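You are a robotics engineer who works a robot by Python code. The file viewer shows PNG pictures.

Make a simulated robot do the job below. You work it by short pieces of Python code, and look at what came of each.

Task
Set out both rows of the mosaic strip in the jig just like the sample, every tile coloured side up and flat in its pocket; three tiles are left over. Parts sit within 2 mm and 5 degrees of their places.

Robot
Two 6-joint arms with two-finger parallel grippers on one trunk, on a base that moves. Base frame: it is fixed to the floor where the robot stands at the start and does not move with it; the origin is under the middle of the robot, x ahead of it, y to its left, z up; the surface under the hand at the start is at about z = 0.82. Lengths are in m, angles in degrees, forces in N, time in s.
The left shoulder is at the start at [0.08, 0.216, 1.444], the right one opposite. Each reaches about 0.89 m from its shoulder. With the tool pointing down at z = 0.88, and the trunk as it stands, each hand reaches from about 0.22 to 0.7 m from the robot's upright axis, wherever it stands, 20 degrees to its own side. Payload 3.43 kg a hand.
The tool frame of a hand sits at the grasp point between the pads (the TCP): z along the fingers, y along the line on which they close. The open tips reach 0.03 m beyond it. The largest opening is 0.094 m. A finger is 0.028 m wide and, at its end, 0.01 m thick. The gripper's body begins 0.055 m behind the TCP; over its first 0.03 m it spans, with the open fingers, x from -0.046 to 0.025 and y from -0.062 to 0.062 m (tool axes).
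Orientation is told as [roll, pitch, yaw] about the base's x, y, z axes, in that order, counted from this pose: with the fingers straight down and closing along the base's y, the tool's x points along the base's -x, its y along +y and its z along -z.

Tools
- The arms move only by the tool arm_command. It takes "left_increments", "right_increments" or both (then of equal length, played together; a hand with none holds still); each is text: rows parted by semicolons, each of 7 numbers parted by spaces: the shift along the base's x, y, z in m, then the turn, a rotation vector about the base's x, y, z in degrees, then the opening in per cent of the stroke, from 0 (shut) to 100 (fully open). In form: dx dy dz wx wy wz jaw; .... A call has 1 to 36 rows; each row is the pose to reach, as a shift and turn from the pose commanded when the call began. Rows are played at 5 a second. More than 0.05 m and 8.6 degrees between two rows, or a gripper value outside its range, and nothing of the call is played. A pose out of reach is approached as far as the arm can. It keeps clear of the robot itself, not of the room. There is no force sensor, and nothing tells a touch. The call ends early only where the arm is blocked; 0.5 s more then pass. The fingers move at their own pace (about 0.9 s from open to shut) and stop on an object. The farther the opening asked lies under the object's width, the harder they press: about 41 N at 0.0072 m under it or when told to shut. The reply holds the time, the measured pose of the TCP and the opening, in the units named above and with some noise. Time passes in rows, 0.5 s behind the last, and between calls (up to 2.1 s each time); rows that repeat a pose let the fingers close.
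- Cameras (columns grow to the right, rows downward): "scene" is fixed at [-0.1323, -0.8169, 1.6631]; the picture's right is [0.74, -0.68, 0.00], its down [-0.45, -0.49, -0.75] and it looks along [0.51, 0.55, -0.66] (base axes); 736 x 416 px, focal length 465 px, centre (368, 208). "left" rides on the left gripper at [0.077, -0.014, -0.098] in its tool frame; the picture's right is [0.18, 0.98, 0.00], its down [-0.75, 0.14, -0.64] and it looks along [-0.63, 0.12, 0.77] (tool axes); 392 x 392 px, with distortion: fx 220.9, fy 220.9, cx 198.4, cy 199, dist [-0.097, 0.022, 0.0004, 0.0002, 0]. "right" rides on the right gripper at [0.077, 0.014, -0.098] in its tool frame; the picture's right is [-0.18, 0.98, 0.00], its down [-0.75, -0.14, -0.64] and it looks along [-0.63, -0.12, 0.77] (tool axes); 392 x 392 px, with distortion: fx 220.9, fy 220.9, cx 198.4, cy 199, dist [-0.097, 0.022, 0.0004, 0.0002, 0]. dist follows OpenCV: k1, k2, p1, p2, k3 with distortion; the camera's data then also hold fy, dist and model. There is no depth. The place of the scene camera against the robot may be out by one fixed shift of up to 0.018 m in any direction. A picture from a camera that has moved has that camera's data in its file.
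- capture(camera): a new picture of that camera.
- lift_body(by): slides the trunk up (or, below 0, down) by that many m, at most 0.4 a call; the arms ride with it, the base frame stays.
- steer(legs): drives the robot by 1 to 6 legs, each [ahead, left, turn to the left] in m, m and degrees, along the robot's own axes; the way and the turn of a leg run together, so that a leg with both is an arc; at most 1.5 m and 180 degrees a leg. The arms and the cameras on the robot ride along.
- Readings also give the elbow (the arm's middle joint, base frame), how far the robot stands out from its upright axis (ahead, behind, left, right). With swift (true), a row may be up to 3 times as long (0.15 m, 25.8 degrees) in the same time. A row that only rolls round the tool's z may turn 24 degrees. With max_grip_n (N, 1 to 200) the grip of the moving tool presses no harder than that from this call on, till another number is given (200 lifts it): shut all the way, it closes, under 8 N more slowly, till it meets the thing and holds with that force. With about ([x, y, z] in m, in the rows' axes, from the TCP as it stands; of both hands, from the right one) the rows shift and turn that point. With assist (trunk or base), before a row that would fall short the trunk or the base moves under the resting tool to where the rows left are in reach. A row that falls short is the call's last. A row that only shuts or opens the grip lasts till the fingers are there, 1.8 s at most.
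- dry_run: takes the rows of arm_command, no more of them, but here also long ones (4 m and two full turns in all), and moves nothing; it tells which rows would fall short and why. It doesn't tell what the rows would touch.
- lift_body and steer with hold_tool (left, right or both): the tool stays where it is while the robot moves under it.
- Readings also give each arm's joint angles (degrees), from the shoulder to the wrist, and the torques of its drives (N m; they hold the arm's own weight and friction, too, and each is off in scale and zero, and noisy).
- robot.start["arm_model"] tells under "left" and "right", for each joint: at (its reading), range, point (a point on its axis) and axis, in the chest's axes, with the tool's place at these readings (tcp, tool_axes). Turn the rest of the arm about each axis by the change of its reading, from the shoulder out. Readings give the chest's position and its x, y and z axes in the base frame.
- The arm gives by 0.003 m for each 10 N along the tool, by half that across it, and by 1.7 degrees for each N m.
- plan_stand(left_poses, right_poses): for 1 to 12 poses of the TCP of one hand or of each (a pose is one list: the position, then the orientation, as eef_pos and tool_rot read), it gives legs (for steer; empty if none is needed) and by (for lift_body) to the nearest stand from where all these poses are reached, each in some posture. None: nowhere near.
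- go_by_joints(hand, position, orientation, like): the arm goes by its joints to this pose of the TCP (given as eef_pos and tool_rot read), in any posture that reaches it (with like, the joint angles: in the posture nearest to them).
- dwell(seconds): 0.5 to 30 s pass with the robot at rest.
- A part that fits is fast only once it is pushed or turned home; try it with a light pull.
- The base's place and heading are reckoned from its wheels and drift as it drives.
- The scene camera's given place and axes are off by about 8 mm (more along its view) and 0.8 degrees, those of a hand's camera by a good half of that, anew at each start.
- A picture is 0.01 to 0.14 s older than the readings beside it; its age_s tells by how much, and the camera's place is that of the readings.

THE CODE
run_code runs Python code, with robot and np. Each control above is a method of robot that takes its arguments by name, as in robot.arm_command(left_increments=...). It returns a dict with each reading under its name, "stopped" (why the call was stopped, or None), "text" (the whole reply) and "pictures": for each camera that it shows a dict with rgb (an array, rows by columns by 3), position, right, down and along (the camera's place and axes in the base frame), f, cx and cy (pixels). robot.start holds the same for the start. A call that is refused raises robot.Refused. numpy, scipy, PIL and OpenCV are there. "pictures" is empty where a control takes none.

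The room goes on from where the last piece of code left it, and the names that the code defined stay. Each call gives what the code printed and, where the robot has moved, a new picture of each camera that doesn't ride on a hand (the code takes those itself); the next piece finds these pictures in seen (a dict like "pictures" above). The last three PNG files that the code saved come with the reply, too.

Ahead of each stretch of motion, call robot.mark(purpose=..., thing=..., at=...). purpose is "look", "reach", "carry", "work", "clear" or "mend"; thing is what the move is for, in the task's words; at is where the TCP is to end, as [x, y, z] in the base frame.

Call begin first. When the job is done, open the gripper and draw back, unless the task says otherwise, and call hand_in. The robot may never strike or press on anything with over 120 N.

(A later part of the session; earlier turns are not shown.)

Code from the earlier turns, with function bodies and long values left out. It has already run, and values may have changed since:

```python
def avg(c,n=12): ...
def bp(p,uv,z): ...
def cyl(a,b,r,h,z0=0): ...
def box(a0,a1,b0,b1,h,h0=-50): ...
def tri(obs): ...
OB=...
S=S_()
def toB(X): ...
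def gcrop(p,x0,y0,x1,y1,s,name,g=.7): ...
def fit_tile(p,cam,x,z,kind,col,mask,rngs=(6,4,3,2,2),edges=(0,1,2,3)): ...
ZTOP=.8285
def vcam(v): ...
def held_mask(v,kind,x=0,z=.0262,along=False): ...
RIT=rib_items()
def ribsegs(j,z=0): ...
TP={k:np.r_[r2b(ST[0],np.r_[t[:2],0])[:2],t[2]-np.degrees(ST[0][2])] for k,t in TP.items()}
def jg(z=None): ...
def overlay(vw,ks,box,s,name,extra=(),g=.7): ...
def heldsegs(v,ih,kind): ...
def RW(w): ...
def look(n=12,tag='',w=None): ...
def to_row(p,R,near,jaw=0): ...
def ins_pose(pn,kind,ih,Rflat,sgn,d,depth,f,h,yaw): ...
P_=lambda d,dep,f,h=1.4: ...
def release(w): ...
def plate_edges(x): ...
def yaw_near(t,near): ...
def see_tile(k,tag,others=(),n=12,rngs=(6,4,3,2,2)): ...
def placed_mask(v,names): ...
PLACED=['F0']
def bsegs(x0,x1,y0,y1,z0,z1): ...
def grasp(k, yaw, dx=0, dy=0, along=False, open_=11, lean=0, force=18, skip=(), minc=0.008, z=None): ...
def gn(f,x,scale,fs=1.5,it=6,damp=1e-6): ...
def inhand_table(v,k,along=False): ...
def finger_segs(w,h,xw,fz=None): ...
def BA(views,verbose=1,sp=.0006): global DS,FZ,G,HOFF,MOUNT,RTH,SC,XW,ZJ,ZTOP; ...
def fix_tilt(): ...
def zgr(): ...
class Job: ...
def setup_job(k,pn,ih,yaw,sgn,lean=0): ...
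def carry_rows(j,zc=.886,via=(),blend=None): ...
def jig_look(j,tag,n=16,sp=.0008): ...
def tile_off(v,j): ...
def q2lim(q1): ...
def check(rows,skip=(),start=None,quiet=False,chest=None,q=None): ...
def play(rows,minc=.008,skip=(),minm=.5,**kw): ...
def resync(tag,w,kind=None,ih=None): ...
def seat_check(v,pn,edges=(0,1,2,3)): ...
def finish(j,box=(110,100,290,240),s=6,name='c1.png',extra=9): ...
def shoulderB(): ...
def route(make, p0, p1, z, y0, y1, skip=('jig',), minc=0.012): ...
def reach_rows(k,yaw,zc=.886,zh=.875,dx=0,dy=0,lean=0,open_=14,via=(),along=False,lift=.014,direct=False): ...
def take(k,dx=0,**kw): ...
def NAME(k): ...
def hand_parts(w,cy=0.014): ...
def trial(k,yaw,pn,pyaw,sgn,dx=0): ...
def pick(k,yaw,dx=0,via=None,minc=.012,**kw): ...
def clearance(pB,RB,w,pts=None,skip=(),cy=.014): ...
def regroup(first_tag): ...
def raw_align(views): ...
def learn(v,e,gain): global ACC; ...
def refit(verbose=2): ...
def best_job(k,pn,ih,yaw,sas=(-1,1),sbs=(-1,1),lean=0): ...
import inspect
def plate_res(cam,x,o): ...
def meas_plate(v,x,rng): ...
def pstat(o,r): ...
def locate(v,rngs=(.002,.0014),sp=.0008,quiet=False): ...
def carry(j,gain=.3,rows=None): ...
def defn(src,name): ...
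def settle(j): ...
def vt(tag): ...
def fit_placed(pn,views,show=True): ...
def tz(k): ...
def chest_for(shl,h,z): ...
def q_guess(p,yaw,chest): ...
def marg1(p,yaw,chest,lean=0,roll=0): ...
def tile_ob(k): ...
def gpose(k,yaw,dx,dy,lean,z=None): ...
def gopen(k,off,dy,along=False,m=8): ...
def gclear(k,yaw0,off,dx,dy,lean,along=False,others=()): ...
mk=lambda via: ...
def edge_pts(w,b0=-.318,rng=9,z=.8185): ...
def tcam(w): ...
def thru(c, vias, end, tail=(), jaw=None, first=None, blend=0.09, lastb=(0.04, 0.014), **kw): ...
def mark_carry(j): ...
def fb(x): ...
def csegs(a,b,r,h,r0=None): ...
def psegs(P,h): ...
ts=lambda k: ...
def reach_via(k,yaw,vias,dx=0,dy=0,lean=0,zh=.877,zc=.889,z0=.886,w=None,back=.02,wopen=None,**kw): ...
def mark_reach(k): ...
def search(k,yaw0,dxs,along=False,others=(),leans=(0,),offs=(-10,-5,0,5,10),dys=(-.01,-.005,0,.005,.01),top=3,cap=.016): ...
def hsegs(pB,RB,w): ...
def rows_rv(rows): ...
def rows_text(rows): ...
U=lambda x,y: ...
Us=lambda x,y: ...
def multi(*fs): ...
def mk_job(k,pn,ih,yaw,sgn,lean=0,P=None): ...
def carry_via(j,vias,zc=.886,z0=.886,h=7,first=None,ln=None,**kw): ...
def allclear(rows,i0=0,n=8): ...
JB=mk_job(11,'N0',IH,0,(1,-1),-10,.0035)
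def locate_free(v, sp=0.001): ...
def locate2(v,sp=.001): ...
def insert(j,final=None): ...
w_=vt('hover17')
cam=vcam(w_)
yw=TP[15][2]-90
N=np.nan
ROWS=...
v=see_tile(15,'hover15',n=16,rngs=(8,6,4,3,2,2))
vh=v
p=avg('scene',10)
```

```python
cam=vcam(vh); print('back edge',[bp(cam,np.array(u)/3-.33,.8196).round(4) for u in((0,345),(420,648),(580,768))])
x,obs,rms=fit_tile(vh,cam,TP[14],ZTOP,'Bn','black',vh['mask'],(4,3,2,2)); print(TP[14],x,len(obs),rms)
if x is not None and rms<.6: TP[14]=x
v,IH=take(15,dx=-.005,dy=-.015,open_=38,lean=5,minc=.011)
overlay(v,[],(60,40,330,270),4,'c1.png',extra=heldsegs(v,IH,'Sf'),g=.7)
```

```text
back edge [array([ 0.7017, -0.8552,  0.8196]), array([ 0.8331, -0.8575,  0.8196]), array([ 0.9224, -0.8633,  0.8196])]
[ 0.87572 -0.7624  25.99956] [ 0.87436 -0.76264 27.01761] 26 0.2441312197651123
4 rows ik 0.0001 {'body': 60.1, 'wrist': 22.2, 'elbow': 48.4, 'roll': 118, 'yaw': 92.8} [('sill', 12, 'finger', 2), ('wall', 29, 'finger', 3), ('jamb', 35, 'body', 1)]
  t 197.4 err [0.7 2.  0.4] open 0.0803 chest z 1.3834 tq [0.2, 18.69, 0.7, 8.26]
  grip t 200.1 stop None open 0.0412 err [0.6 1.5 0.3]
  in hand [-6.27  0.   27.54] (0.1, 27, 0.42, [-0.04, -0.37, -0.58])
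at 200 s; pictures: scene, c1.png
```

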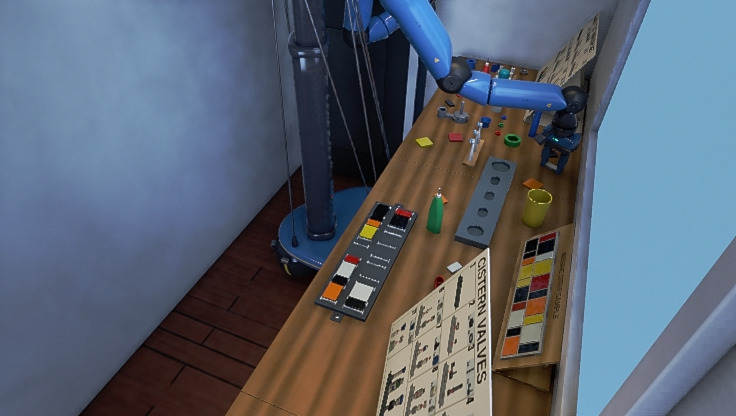

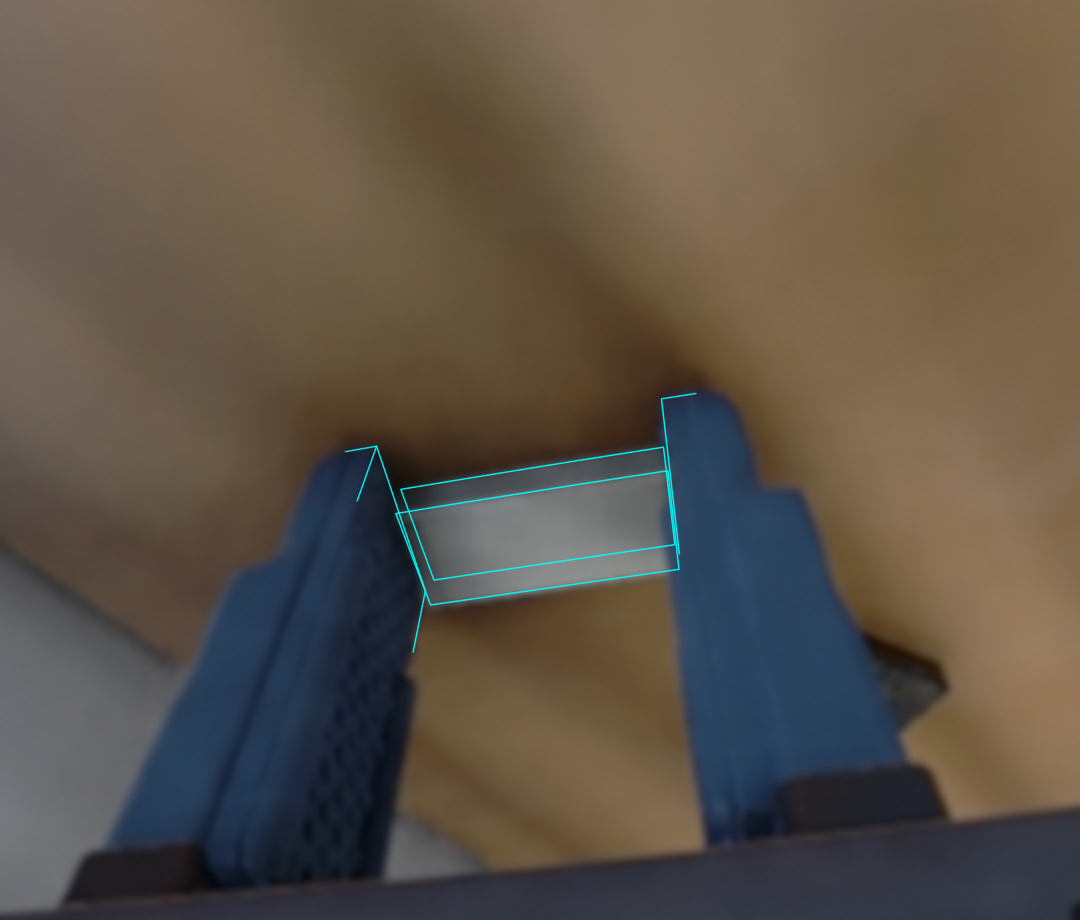

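```python
for sg_ in((1,1),(1,-1)):
    JB=mk_job(15,'F7',IH,0,sg_,5,.0033); print(sg_,JB.pose(-1,-7,1).round(3))
    for vs in([[.47,-.42,.889]],[[.48,-.425,.889]],[[.62,-.60,.892],[.465,-.42,.888]]):
        ROWS=carry_via(JB,vs,z0=.892); check(ROWS,('jig',))
```

```text
(1, 1) [ 0.342 -0.437  0.878  0.098 -0.874  0.     2.718]
18 rows ik 0.0000 {'body': 4.6, 'wrist': 2.2, 'elbow': 49.4, 'roll': 21, 'yaw': 21.3} [('sill', 14, 'body', 0), ('block', 16, 'tile', 8), ('green', 29, 'body', 15)]
18 rows ik 0.0000 {'body': 4.2, 'wrist': 2.4, 'elbow': 49.4, 'roll': 21, 'yaw': 21.3} [('sill', 14, 'body', 0), ('block', 15, 'tile', 8), ('green', 28, 'body', 15)]
18 rows ik 0.0000 {'body': 5.6, 'wrist': 2.2, 'elbow': 49.4, 'roll': 21, 'yaw': 21.3} [('sill', 14, 'body', 0), ('block', 16, 'tile', 9), ('green', 29, 'body', 13)]
(1, -1) [ 0.342 -0.438  0.878 -0.098 -0.874  0.    -2.718]
18 rows ik 0.0000 {'body': 4.6, 'wrist': 1.8, 'elbow': 49.4, 'roll': 22, 'yaw': 23.9} [('sill', 14, 'body', 0), ('block', 16, 'tile', 8), ('green', 24, 'body', 15)]
18 rows ik 0.0000 {'body': 4.2, 'wrist': 1.9, 'elbow': 49.4, 'roll': 22, 'yaw': 23.9} [('sill', 14, 'body', 0), ('block', 15, 'tile', 8), ('green', 22, 'body', 15)]
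18 rows ik 0.0000 {'body': 5.6, 'wrist': 1.9, 'elbow': 49.4, 'roll': 22, 'yaw': 23.9} [('sill', 14, 'body', 0), ('block', 17, 'tile', 9), ('green', 24, 'body', 15)]
at 200 s; pictures: none, as the robot has not moved
```

```python
JB=mk_job(15,'F7',IH,0,(1,1),5,.0033)
ROWS=carry_via(JB,[[.62,-.60,.891,N,2,0,0],[.465,-.416,.886,N,0,0,0]],z0=.892)
def jig_look(j,tag,n=16,sp=.0008):
    v=look(n,tag); held_mask(v,j.kind,j.ih[0][0],j.ih[0][2],getattr(j,'along',False)); placed_mask(v,PLACED); e,ey=locate(v,sp=sp)
    if (RIT[v['ribe'][:,0].astype(int),0]==0).sum()<4: e=locate2(v,sp)
    return v,e
defn(inspect.getsource(insert).replace("    if len(v['ribe'])<12: e=locate2(v,[.0012,.0012,.003])\n",""),'insert')
v=carry(JB,.25,rows=ROWS); print(tile_off(v,JB).round(2))
overlay(v,['F8','F9','N6','N7','N8','N9'],(40,20,360,280),4,'c1.png',extra=heldsegs(v,IH,'Sf')+ribsegs(jg()),g=.6)
```

```text
18 rows ik 0.0000 {'body': 3.7, 'wrist': 4.6, 'elbow': 49.4, 'roll': 21, 'yaw': 21.3} [('sill', 14, 'body', 0), ('block', 17, 'tile', 9), ('green', 30, 'body', 15)]
  t 203.9 err [1.5 3.  1.5] open 0.0412 chest z 1.3834 tq [-0.08, 10.94, 0.21, 7.79]
  located: n 20 35 rms 0.47 off mm [-0.01  1.57 -0.25] sd [0.12 0.13 0.18] deg [ 0.28 -0.14 -0.38]
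[-0.18  1.02  8.71]
at 204 s; pictures: scene, c1.png
```

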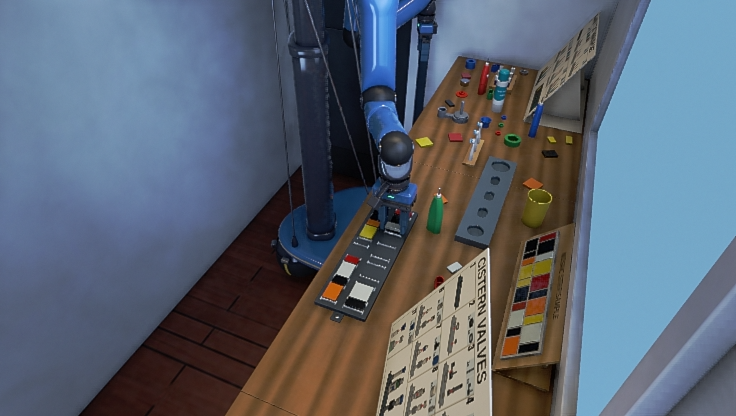

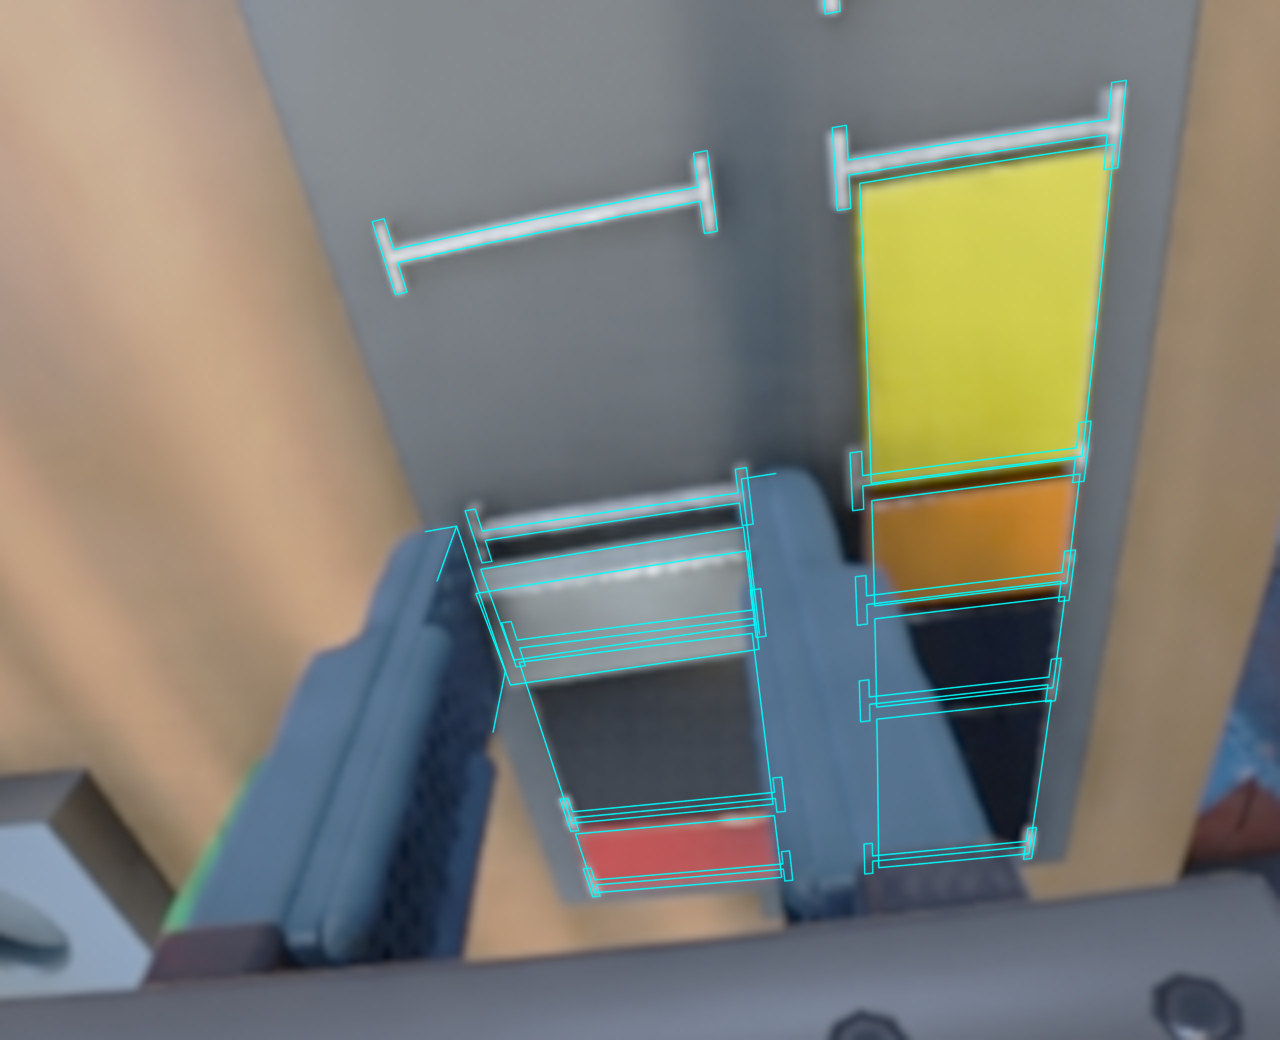

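```python
JB.corr=np.array([0,-.00055,0])
v=settle(JB)
v=finish(JB,(100,90,290,260),6,extra=8)
```

```text
9 rows ik 0.0001 {'body': 18.3, 'wrist': 7.4, 'elbow': 80.9, 'roll': 21, 'yaw': 21.0} [('green', 40, 'body', 0), ('greenpin', 53, 'body', 0)]
  t 206.0 err [1.1 1.6 2. ] open 0.041 chest z 1.3835 tq [-0.09, 13.04, 0.47, 7.2]
  located: n 13 28 rms 0.49 off mm [0.61 0.1  0.99] sd [0.13 0.13 0.18] deg [ 0.03 -0.13 -0.28]
  tile rel pocket (a,b, underside vs rib top) mm [ 0.67 -0.48 -2.49] aimed depth 3.5
  release t 207.0 None 0.049
  located: n 15 30 rms 0.60 off mm [ 0.01 -1.03  0.16] sd [0.13 0.12 0.18] deg [ 0.11 -0.19 -0.35]
  seat: edge residual px (model outside +) {'-a': (-0.64, 9), '-b': (-0.18, 5), '+a': (-0.08, 9)}
at 207 s; pictures: scene, c1.png
```

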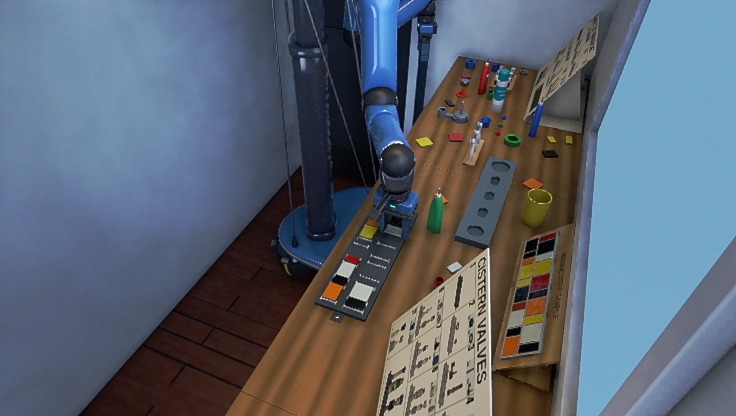

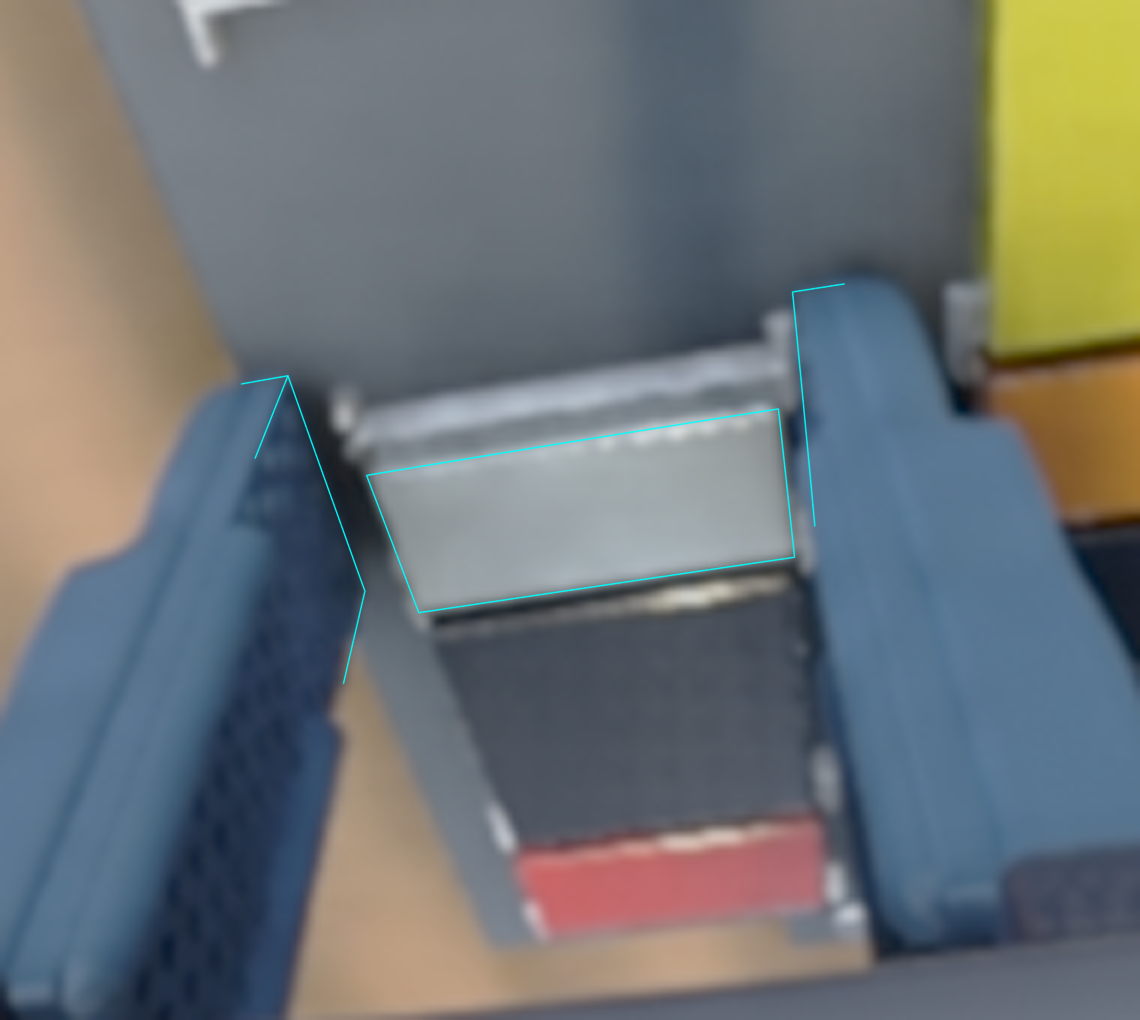

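```python
TP[7][2]=44.8; yw=-45.2
for vs in([[.45,-.415,.886],[.60,-.545,.886],[.72,-.47,.886]],[[.45,-.415,.886],[.61,-.555,.886]],[[.445,-.418,.886],[.605,-.55,.886],[.71,-.47,.886]]):
    ROWS=reach_via(7,yw,vs,zh=.875,zc=.884,z0=.884); check(ROWS,('jig',))
```

```text
16 rows ik 0.0001 {'body': 3.5, 'wrist': 4.1, 'elbow': 81.4, 'roll': 21, 'yaw': 21.3} [('block', 25, 'finger', 8), ('rack', 27, 'finger', 11), ('green', 29, 'body', 2)]
16 rows ik 0.0001 {'body': 3.5, 'wrist': 4.1, 'elbow': 81.4, 'roll': 21, 'yaw': 21.3} [('block', 23, 'finger', 8), ('green', 29, 'body', 2), ('rack', 36, 'finger', 11)]
16 rows ik 0.0001 {'body': 4.0, 'wrist': 4.2, 'elbow': 81.4, 'roll': 21, 'yaw': 21.3} [('block', 21, 'finger', 8), ('green', 28, 'body', 4), ('rack', 30, 'finger', 11)]
at 207 s; pictures: none, as the robot has not moved
```

```python
ROWS=reach_via(7,yw,[[.445,-.417,.886],[.61,-.555,.886]],zh=.875,zc=.884,z0=.884)
mark_reach(7); play(ROWS,skip=('jig',),minc=.014)
v=see_tile(7,'hover7',n=12); vh=v
overlay(v,[7,8],(0,0,392,290),3,'c1.png')
```

```text
16 rows ik 0.0001 {'body': 4.0, 'wrist': 4.2, 'elbow': 81.4, 'roll': 21, 'yaw': 21.3} [('block', 23, 'finger', 8), ('green', 29, 'body', 2), ('rack', 36, 'finger', 11)]
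  t 210.6 err [1.8 3.6 0.6] open 0.0534 chest z 1.3835 tq [-0.27, -0.09, 0.39, 7.49]
  tile 7 ('yellow', 'Bf') moved mm [-0.6 -1.8] deg 0.2 n 44 rms 0.14
at 211 s; pictures: scene, c1.png
```

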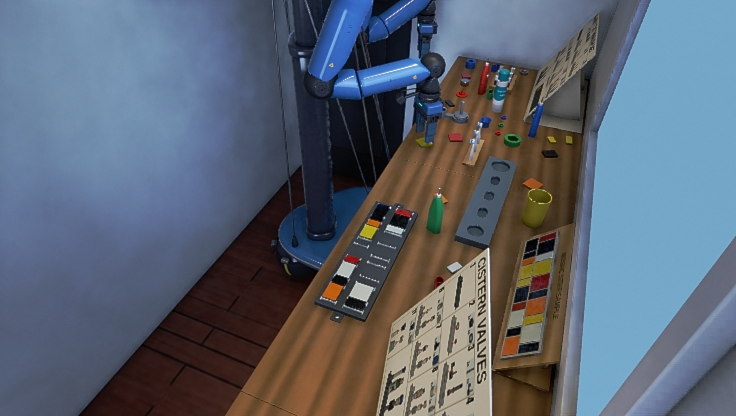

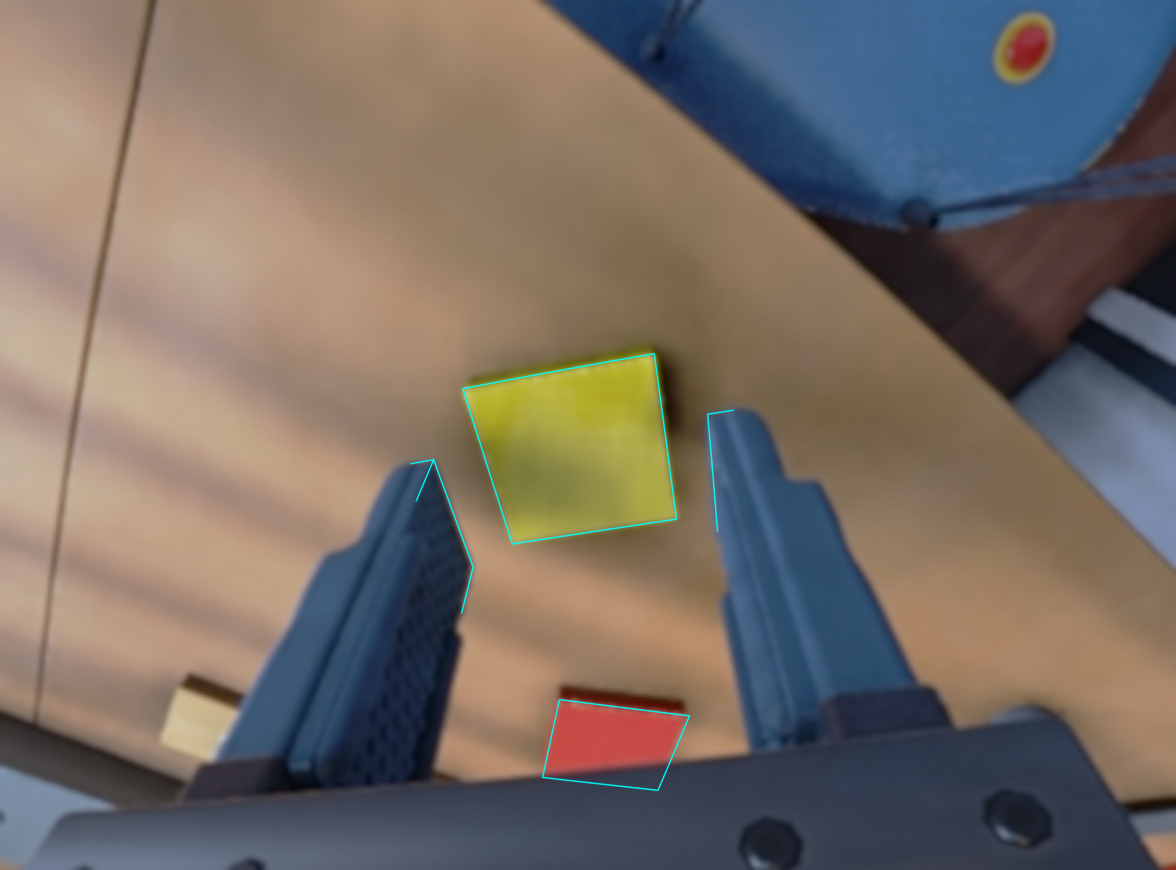

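```python
v,IH=take(7)
JB=mk_job(7,'F6',IH,0,(1,1))
ROWS=carry_via(JB,[[.61,-.555,.886],[.445,-.416,.886]],z0=.884); e_,c_,_=check(ROWS,('jig',)); assert S.marg['body']>2.8 and c_>.015
v=carry(JB,.25,rows=ROWS); print(tile_off(v,JB).round(2))
overlay(v,['F7','F8','N6','N7','N3'],(40,20,360,280),4,'c1.png',extra=heldsegs(v,IH,'Bf')+ribsegs(jg()),g=.6)
```

```text
3 rows ik 0.0001 {'body': 14.7, 'wrist': 13.9, 'elbow': 116.0, 'roll': 157, 'yaw': 100.3} [('heads', 93, 'body', 2), ('rack', 97, 'finger', 2)]
  t 211.6 err [-0.4  1.1 -0.4] open 0.0534 chest z 1.3835 tq [0.84, 0.01, 0.18, 7.61]
  grip t 213.0 stop None open 0.0413 err [0.3 0.1 0.5]
  in hand [ 0.47  0.   27.  ] (0.02, 25, 0.13, [0.04, -0.04, -0.0])
17 rows ik 0.0000 {'body': 4.0, 'wrist': 5.4, 'elbow': 84.2, 'roll': 20, 'yaw': 20.1} [('rack', 27, 'tile', 5), ('block', 30, 'finger', 7), ('green', 30, 'body', 11)]
17 rows ik 0.0000 {'body': 4.0, 'wrist': 5.4, 'elbow': 84.2, 'roll': 20, 'yaw': 20.1} [('rack', 27, 'tile', 5), ('block', 30, 'finger', 7), ('green', 30, 'body', 11)]
  t 216.9 err [ 0.1 -0.1  1.4] open 0.0413 chest z 1.3835 tq [-0.25, 12.59, 0.07, 8.26]
  located: n 29 36 rms 0.46 off mm [-0.04 -1.48  1.31] sd [0.1  0.14 0.19] deg [ 0.36 -0.15 -0.33]
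[-0.62 -1.95 10.28]
at 217 s; pictures: scene, c1.png
```

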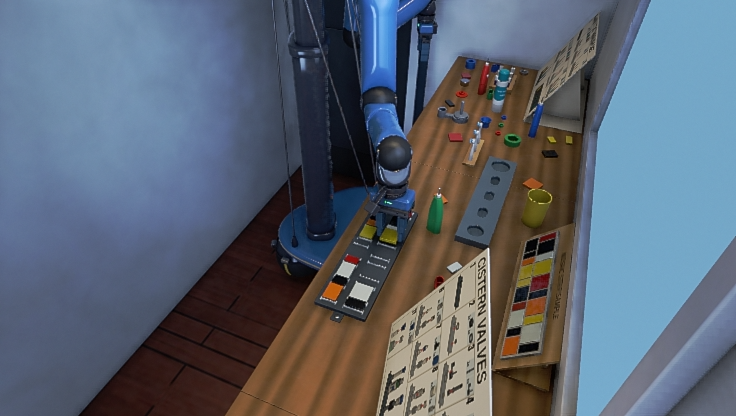

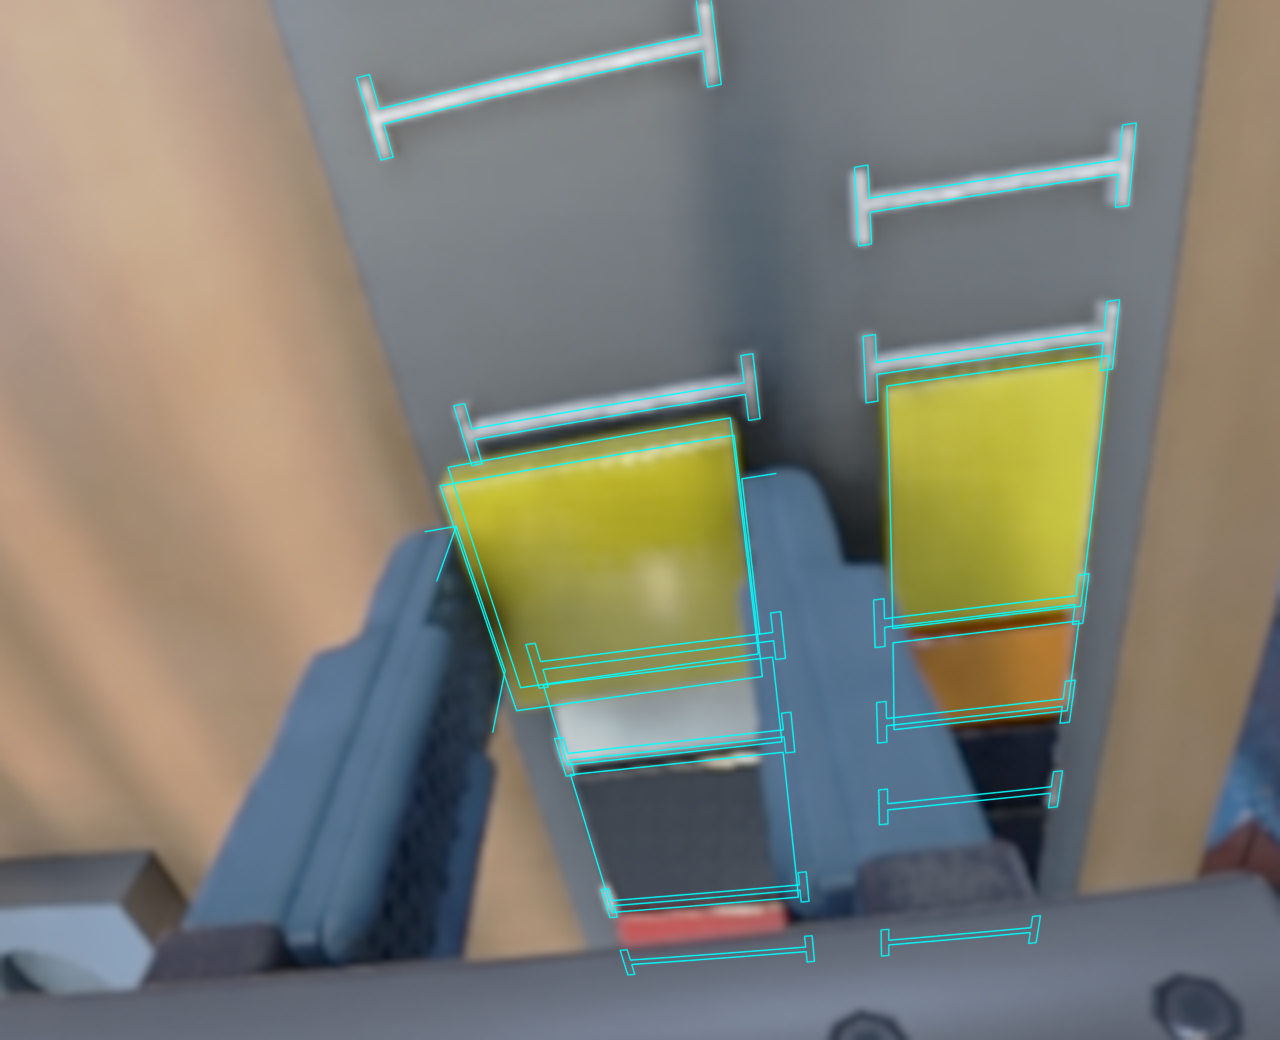

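```python
v2,e2=jig_look(JB,'hoverF6b',sp=.002); print(((toB(v2['tp'])-S.cmd[:3])*1e3).round(1),((toB(v['tp'])-S.cmd[:3])*1e3).round(1),(S.BM.T@v['d'][:3]*1e3).round(2), v2.get('age_s'))
```

```text
located: n 29 36 rms 0.47 off mm [-0.04 -1.15  1.01] sd [0.1  0.14 0.19] deg [ 0.39 -0.16 -0.34]
[1.1 0.8 0.6] [1.1 0.8 0.6] [-0.03 -1.11  0.98] 0.047
at 217 s; pictures: none, as the robot has not moved
```

```python
v=settle(JB)
v=finish(JB,(100,70,290,240),6,extra=8)
yw=TP[10][2]-90
search(10,yw,(-.004,.004),top=2)
for vs in([[.445,-.417,.886],[.61,-.55,.886],[.80,-.42,.89],[.93,-.36,.895]],[[.445,-.417,.886],[.61,-.555,.886],[.86,-.38,.895]],[[.445,-.417,.886],[.61,-.555,.886],[.90,-.35,.895]]):
    ROWS=reach_via(10,yw,vs,dx=.004,zh=.876,zc=.892,z0=.884); check(ROWS,('jig',)); allclear(ROWS)
```

```text
9 rows ik 0.0000 {'body': 21.2, 'wrist': 12.1, 'elbow': 79.5, 'roll': 19, 'yaw': 20.0} [('green', 59, 'body', 4), ('greenpin', 72, 'body', 4)]
  t 218.9 err [0.  1.3 1.9] open 0.0413 chest z 1.3835 tq [0.48, 12.22, 0.17, 7.48]
  located: n 27 32 rms 0.49 off mm [ 0.49 -0.52  0.84] sd [0.08 0.11 0.17] deg [ 0.03 -0.11 -0.25]
  tile rel pocket (a,b, underside vs rib top) mm [ 0.55 -0.28 -3.01] aimed depth 3.6
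  release t 219.9 None 0.0494
  located: n 30 31 rms 0.50 off mm [ 0.42 -0.62  0.27] sd [0.08 0.1  0.17] deg [-0.01 -0.15 -0.34]
  seat: edge residual px (model outside +) {'-a': (-0.05, 9), '-b': (-1.03, 1), '+a': (-0.03, 9), '+b': (0.57, 7)}
  T10 yaw0 -48 off 0 dx -4 dy 0 lean 0 [('varm', 'finger', 25), ('valve', 'finger', 33), ('disc', 'finger', 43)]
  T10 yaw0 -48 off 0 dx 4 dy 0 lean 0 [('varm', 'finger', 30), ('valve', 'finger', 33), ('disc', 'finger', 35)]
23 rows ik 0.0000 {'body': 3.8, 'wrist': 4.0, 'elbow': 80.3, 'roll': 20, 'yaw': 20.7} [('varm', 11, 'finger', 20), ('heads', 19, 'finger', 12), ('valve', 20, 'finger', 19)]
    [('varm', 11, 'finger', 20), ('heads', 19, 'finger', 12), ('valve', 20, 'finger', 19), ('rack', 23, 'finger', 11), ('block', 26, 'finger', 9), ('vpin', 26, 'finger', 19), ('green', 29, 'body', 4), ('disc', 37, 'finger', 22)]
23 rows ik 0.0000 {'body': 4.1, 'wrist': 4.1, 'elbow': 80.3, 'roll': 20, 'yaw': 20.7} [('varm', 11, 'finger', 20), ('vpin', 16, 'finger', 19), ('heads', 17, 'finger', 12)]
    [('varm', 11, 'finger', 20), ('vpin', 16, 'finger', 19), ('heads', 17, 'finger', 12), ('valve', 17, 'finger', 19), ('block', 21, 'finger', 9), ('rack', 24, 'finger', 11), ('green', 28, 'body', 5), ('disc', 37, 'finger', 22)]
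24 rows ik 0.0000 {'body': 4.0, 'wrist': 4.0, 'elbow': 80.2, 'roll': 20, 'yaw': 20.7} [('varm', 11, 'finger', 21), ('heads', 18, 'finger', 12), ('block', 20, 'finger', 9)]
    [('varm', 11, 'finger', 21), ('heads', 18, 'finger', 12), ('block', 20, 'finger', 9), ('valve', 20, 'finger', 20), ('rack', 23, 'finger', 12), ('green', 28, 'body', 5), ('vpin', 28, 'finger', 20), ('disc', 37, 'finger', 23)]
at 220 s; pictures: scene, c1.png
```

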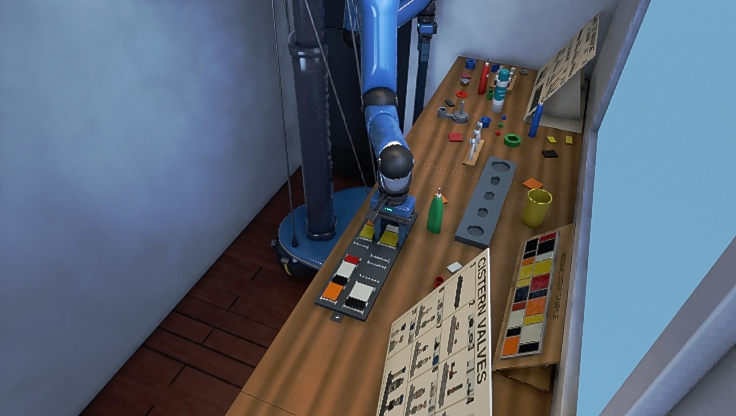

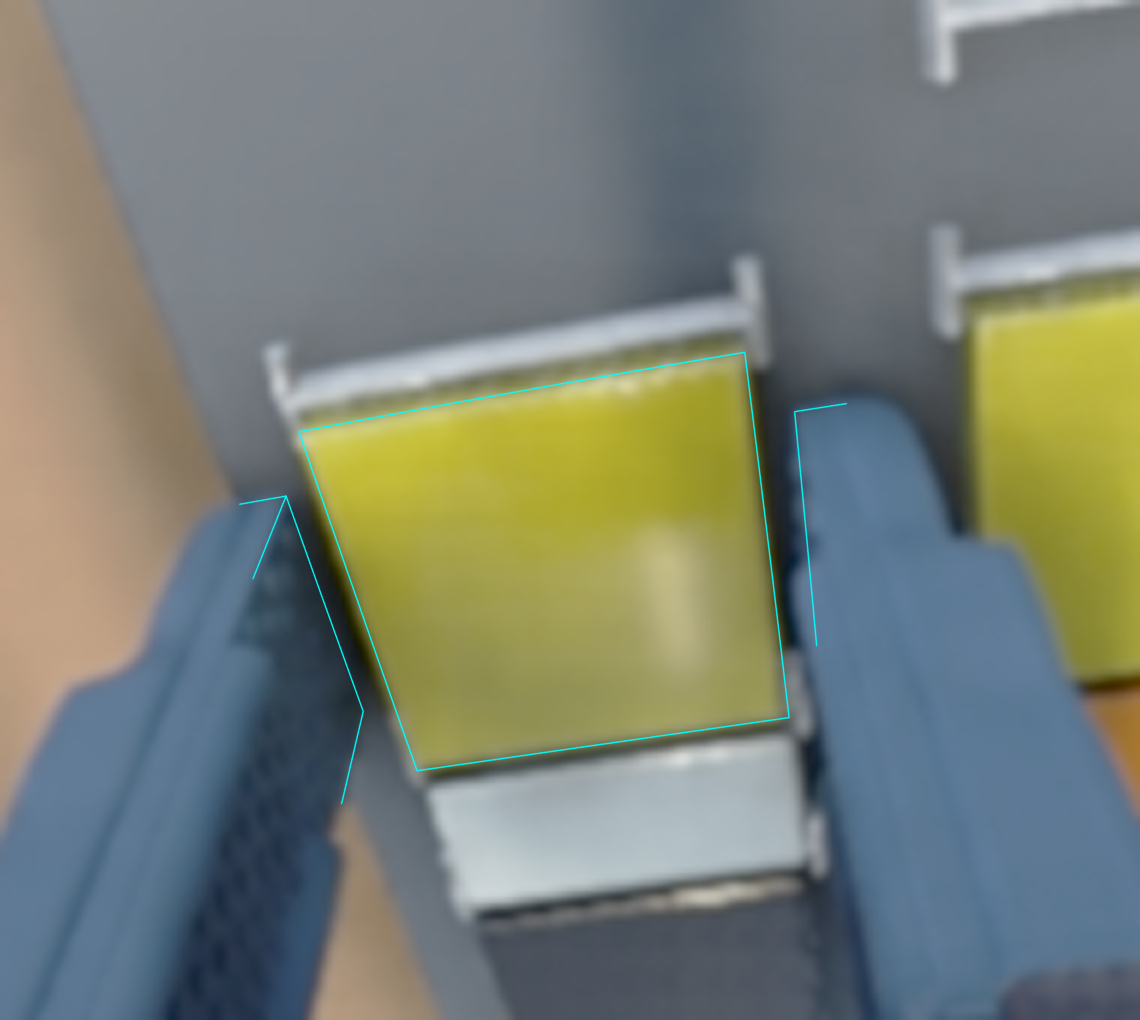

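```python
w_=vt('stand3'); cam=tcam(w_)
for h in(.02,.025,.03,.035): print(h,bp(cam,U(947,585),.8196+h).round(4),np.linalg.norm(bp(cam,U(892,588),.8196+h)-bp(cam,U(1002,580),.8196+h)).round(4))
print('foot',bp(cam,U(903,494),.8196).round(4))
for vs in([[.445,-.417,.886],[.605,-.55,.886],[.76,-.425,.888],[.96,-.335,.897]],[[.445,-.417,.886],[.605,-.552,.886],[.78,-.40,.888],[.97,-.34,.897]]):
    ROWS=reach_via(10,yw,vs,dx=.002,zh=.877,zc=.893,z0=.884); check(ROWS,('jig',)); allclear(ROWS)
```

```text
0.02 [ 0.9735 -0.3862  0.8396] 0.0307
0.025 [ 0.9685 -0.3845  0.8446] 0.0296
0.03 [ 0.9636 -0.3828  0.8496] 0.0285
0.035 [ 0.9586 -0.3811  0.8546] 0.0274
foot [ 0.9564 -0.377   0.8196]
24 rows ik 0.0000 {'body': 4.0, 'wrist': 3.6, 'elbow': 80.2, 'roll': 20, 'yaw': 20.7} [('varm', 12, 'finger', 21), ('rack', 26, 'finger', 12), ('block', 27, 'finger', 9)]
    [('varm', 12, 'finger', 21), ('rack', 26, 'finger', 12), ('block', 27, 'finger', 9), ('green', 28, 'body', 5), ('heads', 31, 'finger', 12), ('valve', 31, 'finger', 21), ('disc', 39, 'finger', 23), ('greenpin', 40, 'body', 5)]
24 rows ik 0.0000 {'body': 4.1, 'wrist': 3.6, 'elbow': 80.2, 'roll': 20, 'yaw': 20.7} [('varm', 12, 'finger', 21), ('block', 26, 'finger', 9), ('green', 27, 'body', 5)]
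    [('varm', 12, 'finger', 21), ('block', 26, 'finger', 9), ('green', 27, 'body', 5), ('rack', 28, 'finger', 12), ('valve', 31, 'finger', 21), ('heads', 36, 'finger', 12), ('disc', 39, 'finger', 23), ('greenpin', 40, 'body', 5)]
at 220 s; pictures: none, as the robot has not moved
```

```python
OB['varm']=multi(cyl(970,-384,17,27),box(958,985,-450,-385,20))
ROWS=reach_via(10,yw,[[.445,-.417,.886],[.605,-.552,.886],[.78,-.405,.888],[.97,-.345,.896]],dx=0,zh=.876,zc=.892,z0=.884)
mark_reach(10); play(ROWS,skip=('jig',),minc=.012)
v=see_tile(10,'hover10',n=12); vh=v
overlay(v,[10],(0,0,392,290),3,'c1.png')
```

```text
24 rows ik 0.0001 {'body': 4.1, 'wrist': 3.8, 'elbow': 80.2, 'roll': 20, 'yaw': 20.7} [('varm', 15, 'finger', 21), ('block', 25, 'finger', 9), ('rack', 27, 'finger', 12)]
  t 225.2 err [2.  1.4 1.1] open 0.0543 chest z 1.3835 tq [-0.05, 12.45, 0.49, 8.14]
  tile 10 ('black', 'Sf') moved mm [-3.9  0.5] deg 0.0 n 27 rms 0.38
at 225 s; pictures: scene, c1.png
```

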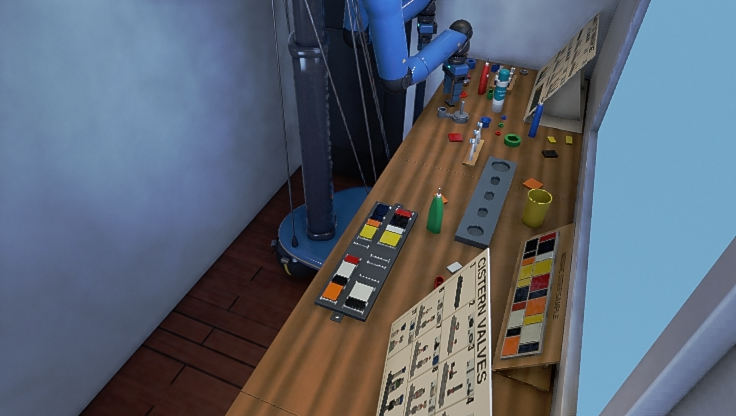

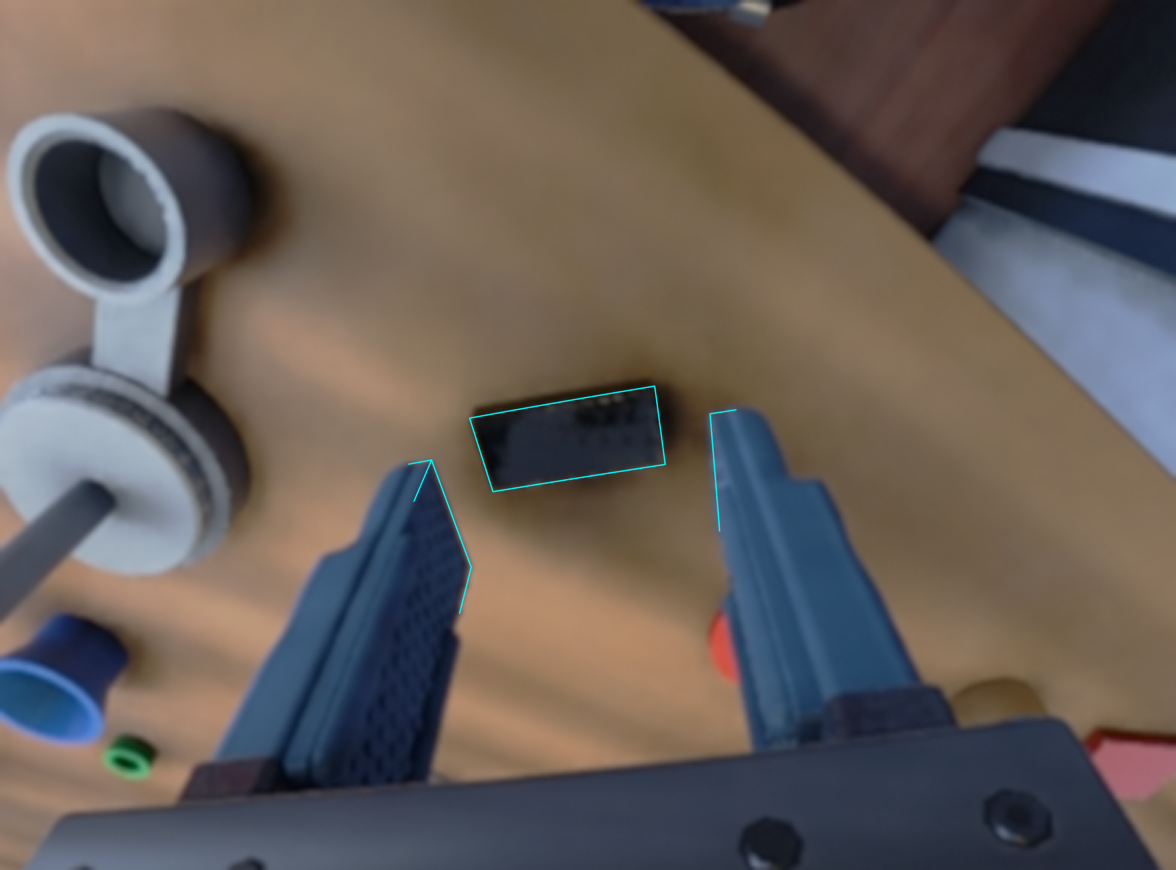

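```python
cam=vcam(vh); print('varm top',[bp(cam,U(98,208),.8196+h).round(4) for h in(.02,.025,.03)],tri([(cam,U(98,208)),(tcam(vt('stand3')),U(947,585))]),'vpin foot',bp(cam,U(90,505),.8196+.02).round(4))
v,IH=take(10)
for sg_ in((1,1),(-1,1)):
    JB=mk_job(10,'F4',IH,0,sg_)
    ROWS=carry_via(JB,[[.97,-.34,.897],[.78,-.405,.888],[.605,-.552,.886],[.44,-.412,.886]],z0=.895); check(ROWS,('jig',)); allclear(ROWS)
overlay(v,[],(100,70,300,260),5,'c1.png',extra=heldsegs(v,IH,'Sf'),g=.55)
```

```text
varm top [array([ 0.9608, -0.3889,  0.8396]), array([ 0.9635, -0.3865,  0.8446]), array([ 0.9661, -0.3841,  0.8496])] [ 0.9654  -0.38406  0.84809] vpin foot [ 0.9672 -0.4573  0.8396]
3 rows ik 0.0000 {'body': 51.7, 'wrist': 9.7, 'elbow': 83.3, 'roll': 147, 'yaw': 63.4} [('valve', 28, 'finger', 2), ('varm', 30, 'finger', 2), ('disc', 41, 'finger', 0)]
  t 226.7 err [2.3 1.8 0.9] open 0.0532 chest z 1.3835 tq [-0.04, 11.88, 0.49, 7.56]
  grip t 227.9 stop None open 0.0413 err [0.7 2.2 2.1]
  in hand [-0.2  0.  27. ] (0.27, 16, 0.69, [0.35, 0.9])
26 rows ik 0.0000 {'body': 3.8, 'wrist': 3.6, 'elbow': 70.7, 'roll': 16, 'yaw': 16.5} [('varm', 14, 'tile', 5), ('rack', 22, 'tile', 12), ('green', 30, 'body', 18)]
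    [('varm', 14, 'tile', 5), ('rack', 22, 'tile', 12), ('green', 30, 'body', 18), ('block', 31, 'finger', 14), ('heads', 34, 'tile', 11), ('valve', 35, 'finger', 0), ('disc', 38, 'tile', 0), ('greenpin', 43, 'body', 18)]
26 rows ik 0.0001 {'body': 3.7, 'wrist': 3.6, 'elbow': 59.0, 'roll': 14, 'yaw': 14.4} [('varm', 15, 'tile', 5), ('rack', 22, 'tile', 12), ('green', 30, 'body', 18)]
    [('varm', 15, 'tile', 5), ('rack', 22, 'tile', 12), ('green', 30, 'body', 18), ('block', 31, 'finger', 14), ('heads', 34, 'tile', 11), ('valve', 35, 'finger', 0), ('disc', 38, 'tile', 0), ('greenpin', 43, 'body', 18)]
at 228 s; pictures: scene, c1.png
```

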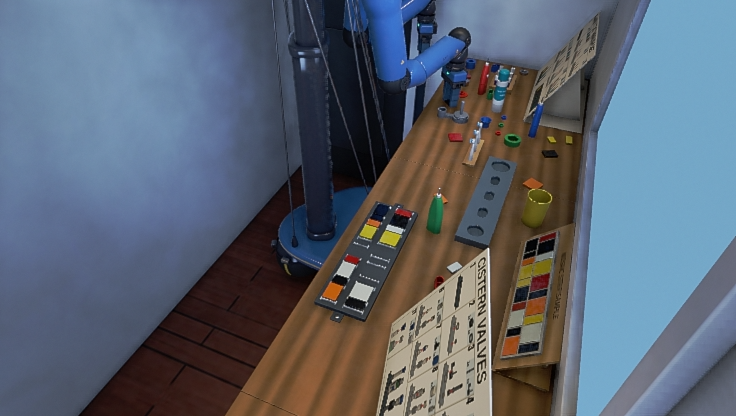

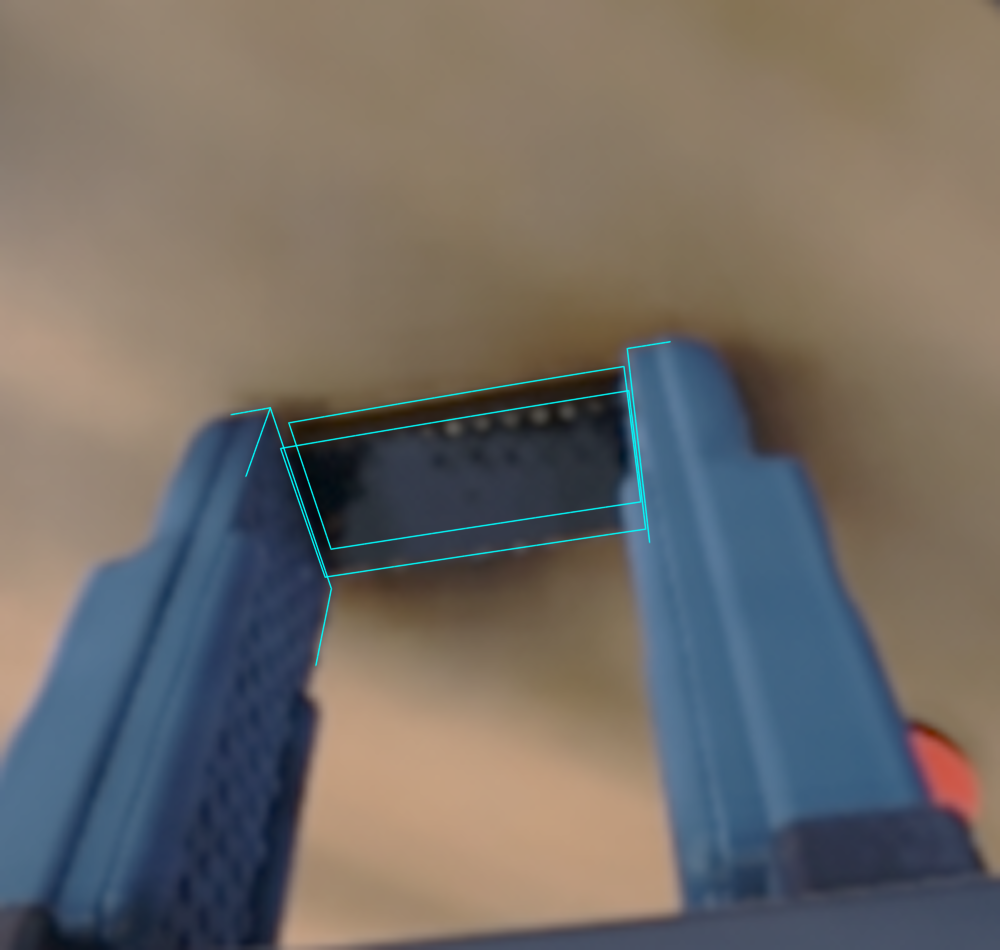

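```python
OB['varm']=multi(cyl(966,-384,17,29),box(955,980,-450,-385,20)); OB['valve']=cyl(968,-456,29,26); OB['vpin']=cyl(968,-456,6,70)
IH=(IH[0]+[-.0005,0,.0006],)+tuple(IH[1:])
JB=mk_job(10,'F4',IH,0,(1,1))
ROWS=carry_via(JB,[[.97,-.335,.897],[.78,-.40,.888],[.605,-.552,.886],[.44,-.412,.886]],z0=.895); e_,c_,_=check(ROWS,('jig',)); assert S.marg['body']>2.8 and c_>.012
v=carry(JB,.25,rows=ROWS); print(tile_off(v,JB).round(2))
overlay(v,['F6','N6','N2','N3'],(40,20,360,280),4,'c1.png',extra=heldsegs(v,IH,'Sf')+ribsegs(jg()),g=.6)
```

```text
26 rows ik 0.0000 {'body': 3.8, 'wrist': 3.6, 'elbow': 70.7, 'roll': 16, 'yaw': 16.4} [('varm', 12, 'tile', 5), ('rack', 23, 'tile', 12), ('green', 30, 'body', 18)]
26 rows ik 0.0000 {'body': 3.8, 'wrist': 3.6, 'elbow': 70.7, 'roll': 16, 'yaw': 16.4} [('varm', 12, 'tile', 5), ('rack', 23, 'tile', 12), ('green', 30, 'body', 18)]
  t 233.6 err [0.4 1.4 0.8] open 0.0413 chest z 1.3835 tq [-0.14, 14.96, 0.48, 8.22]
  located: n 23 35 rms 0.49 off mm [-0.21  0.18 -0.02] sd [0.11 0.12 0.19] deg [ 0.06 -0.19 -0.18]
[-0.36 -0.44  8.92]
at 234 s; pictures: scene, c1.png
```

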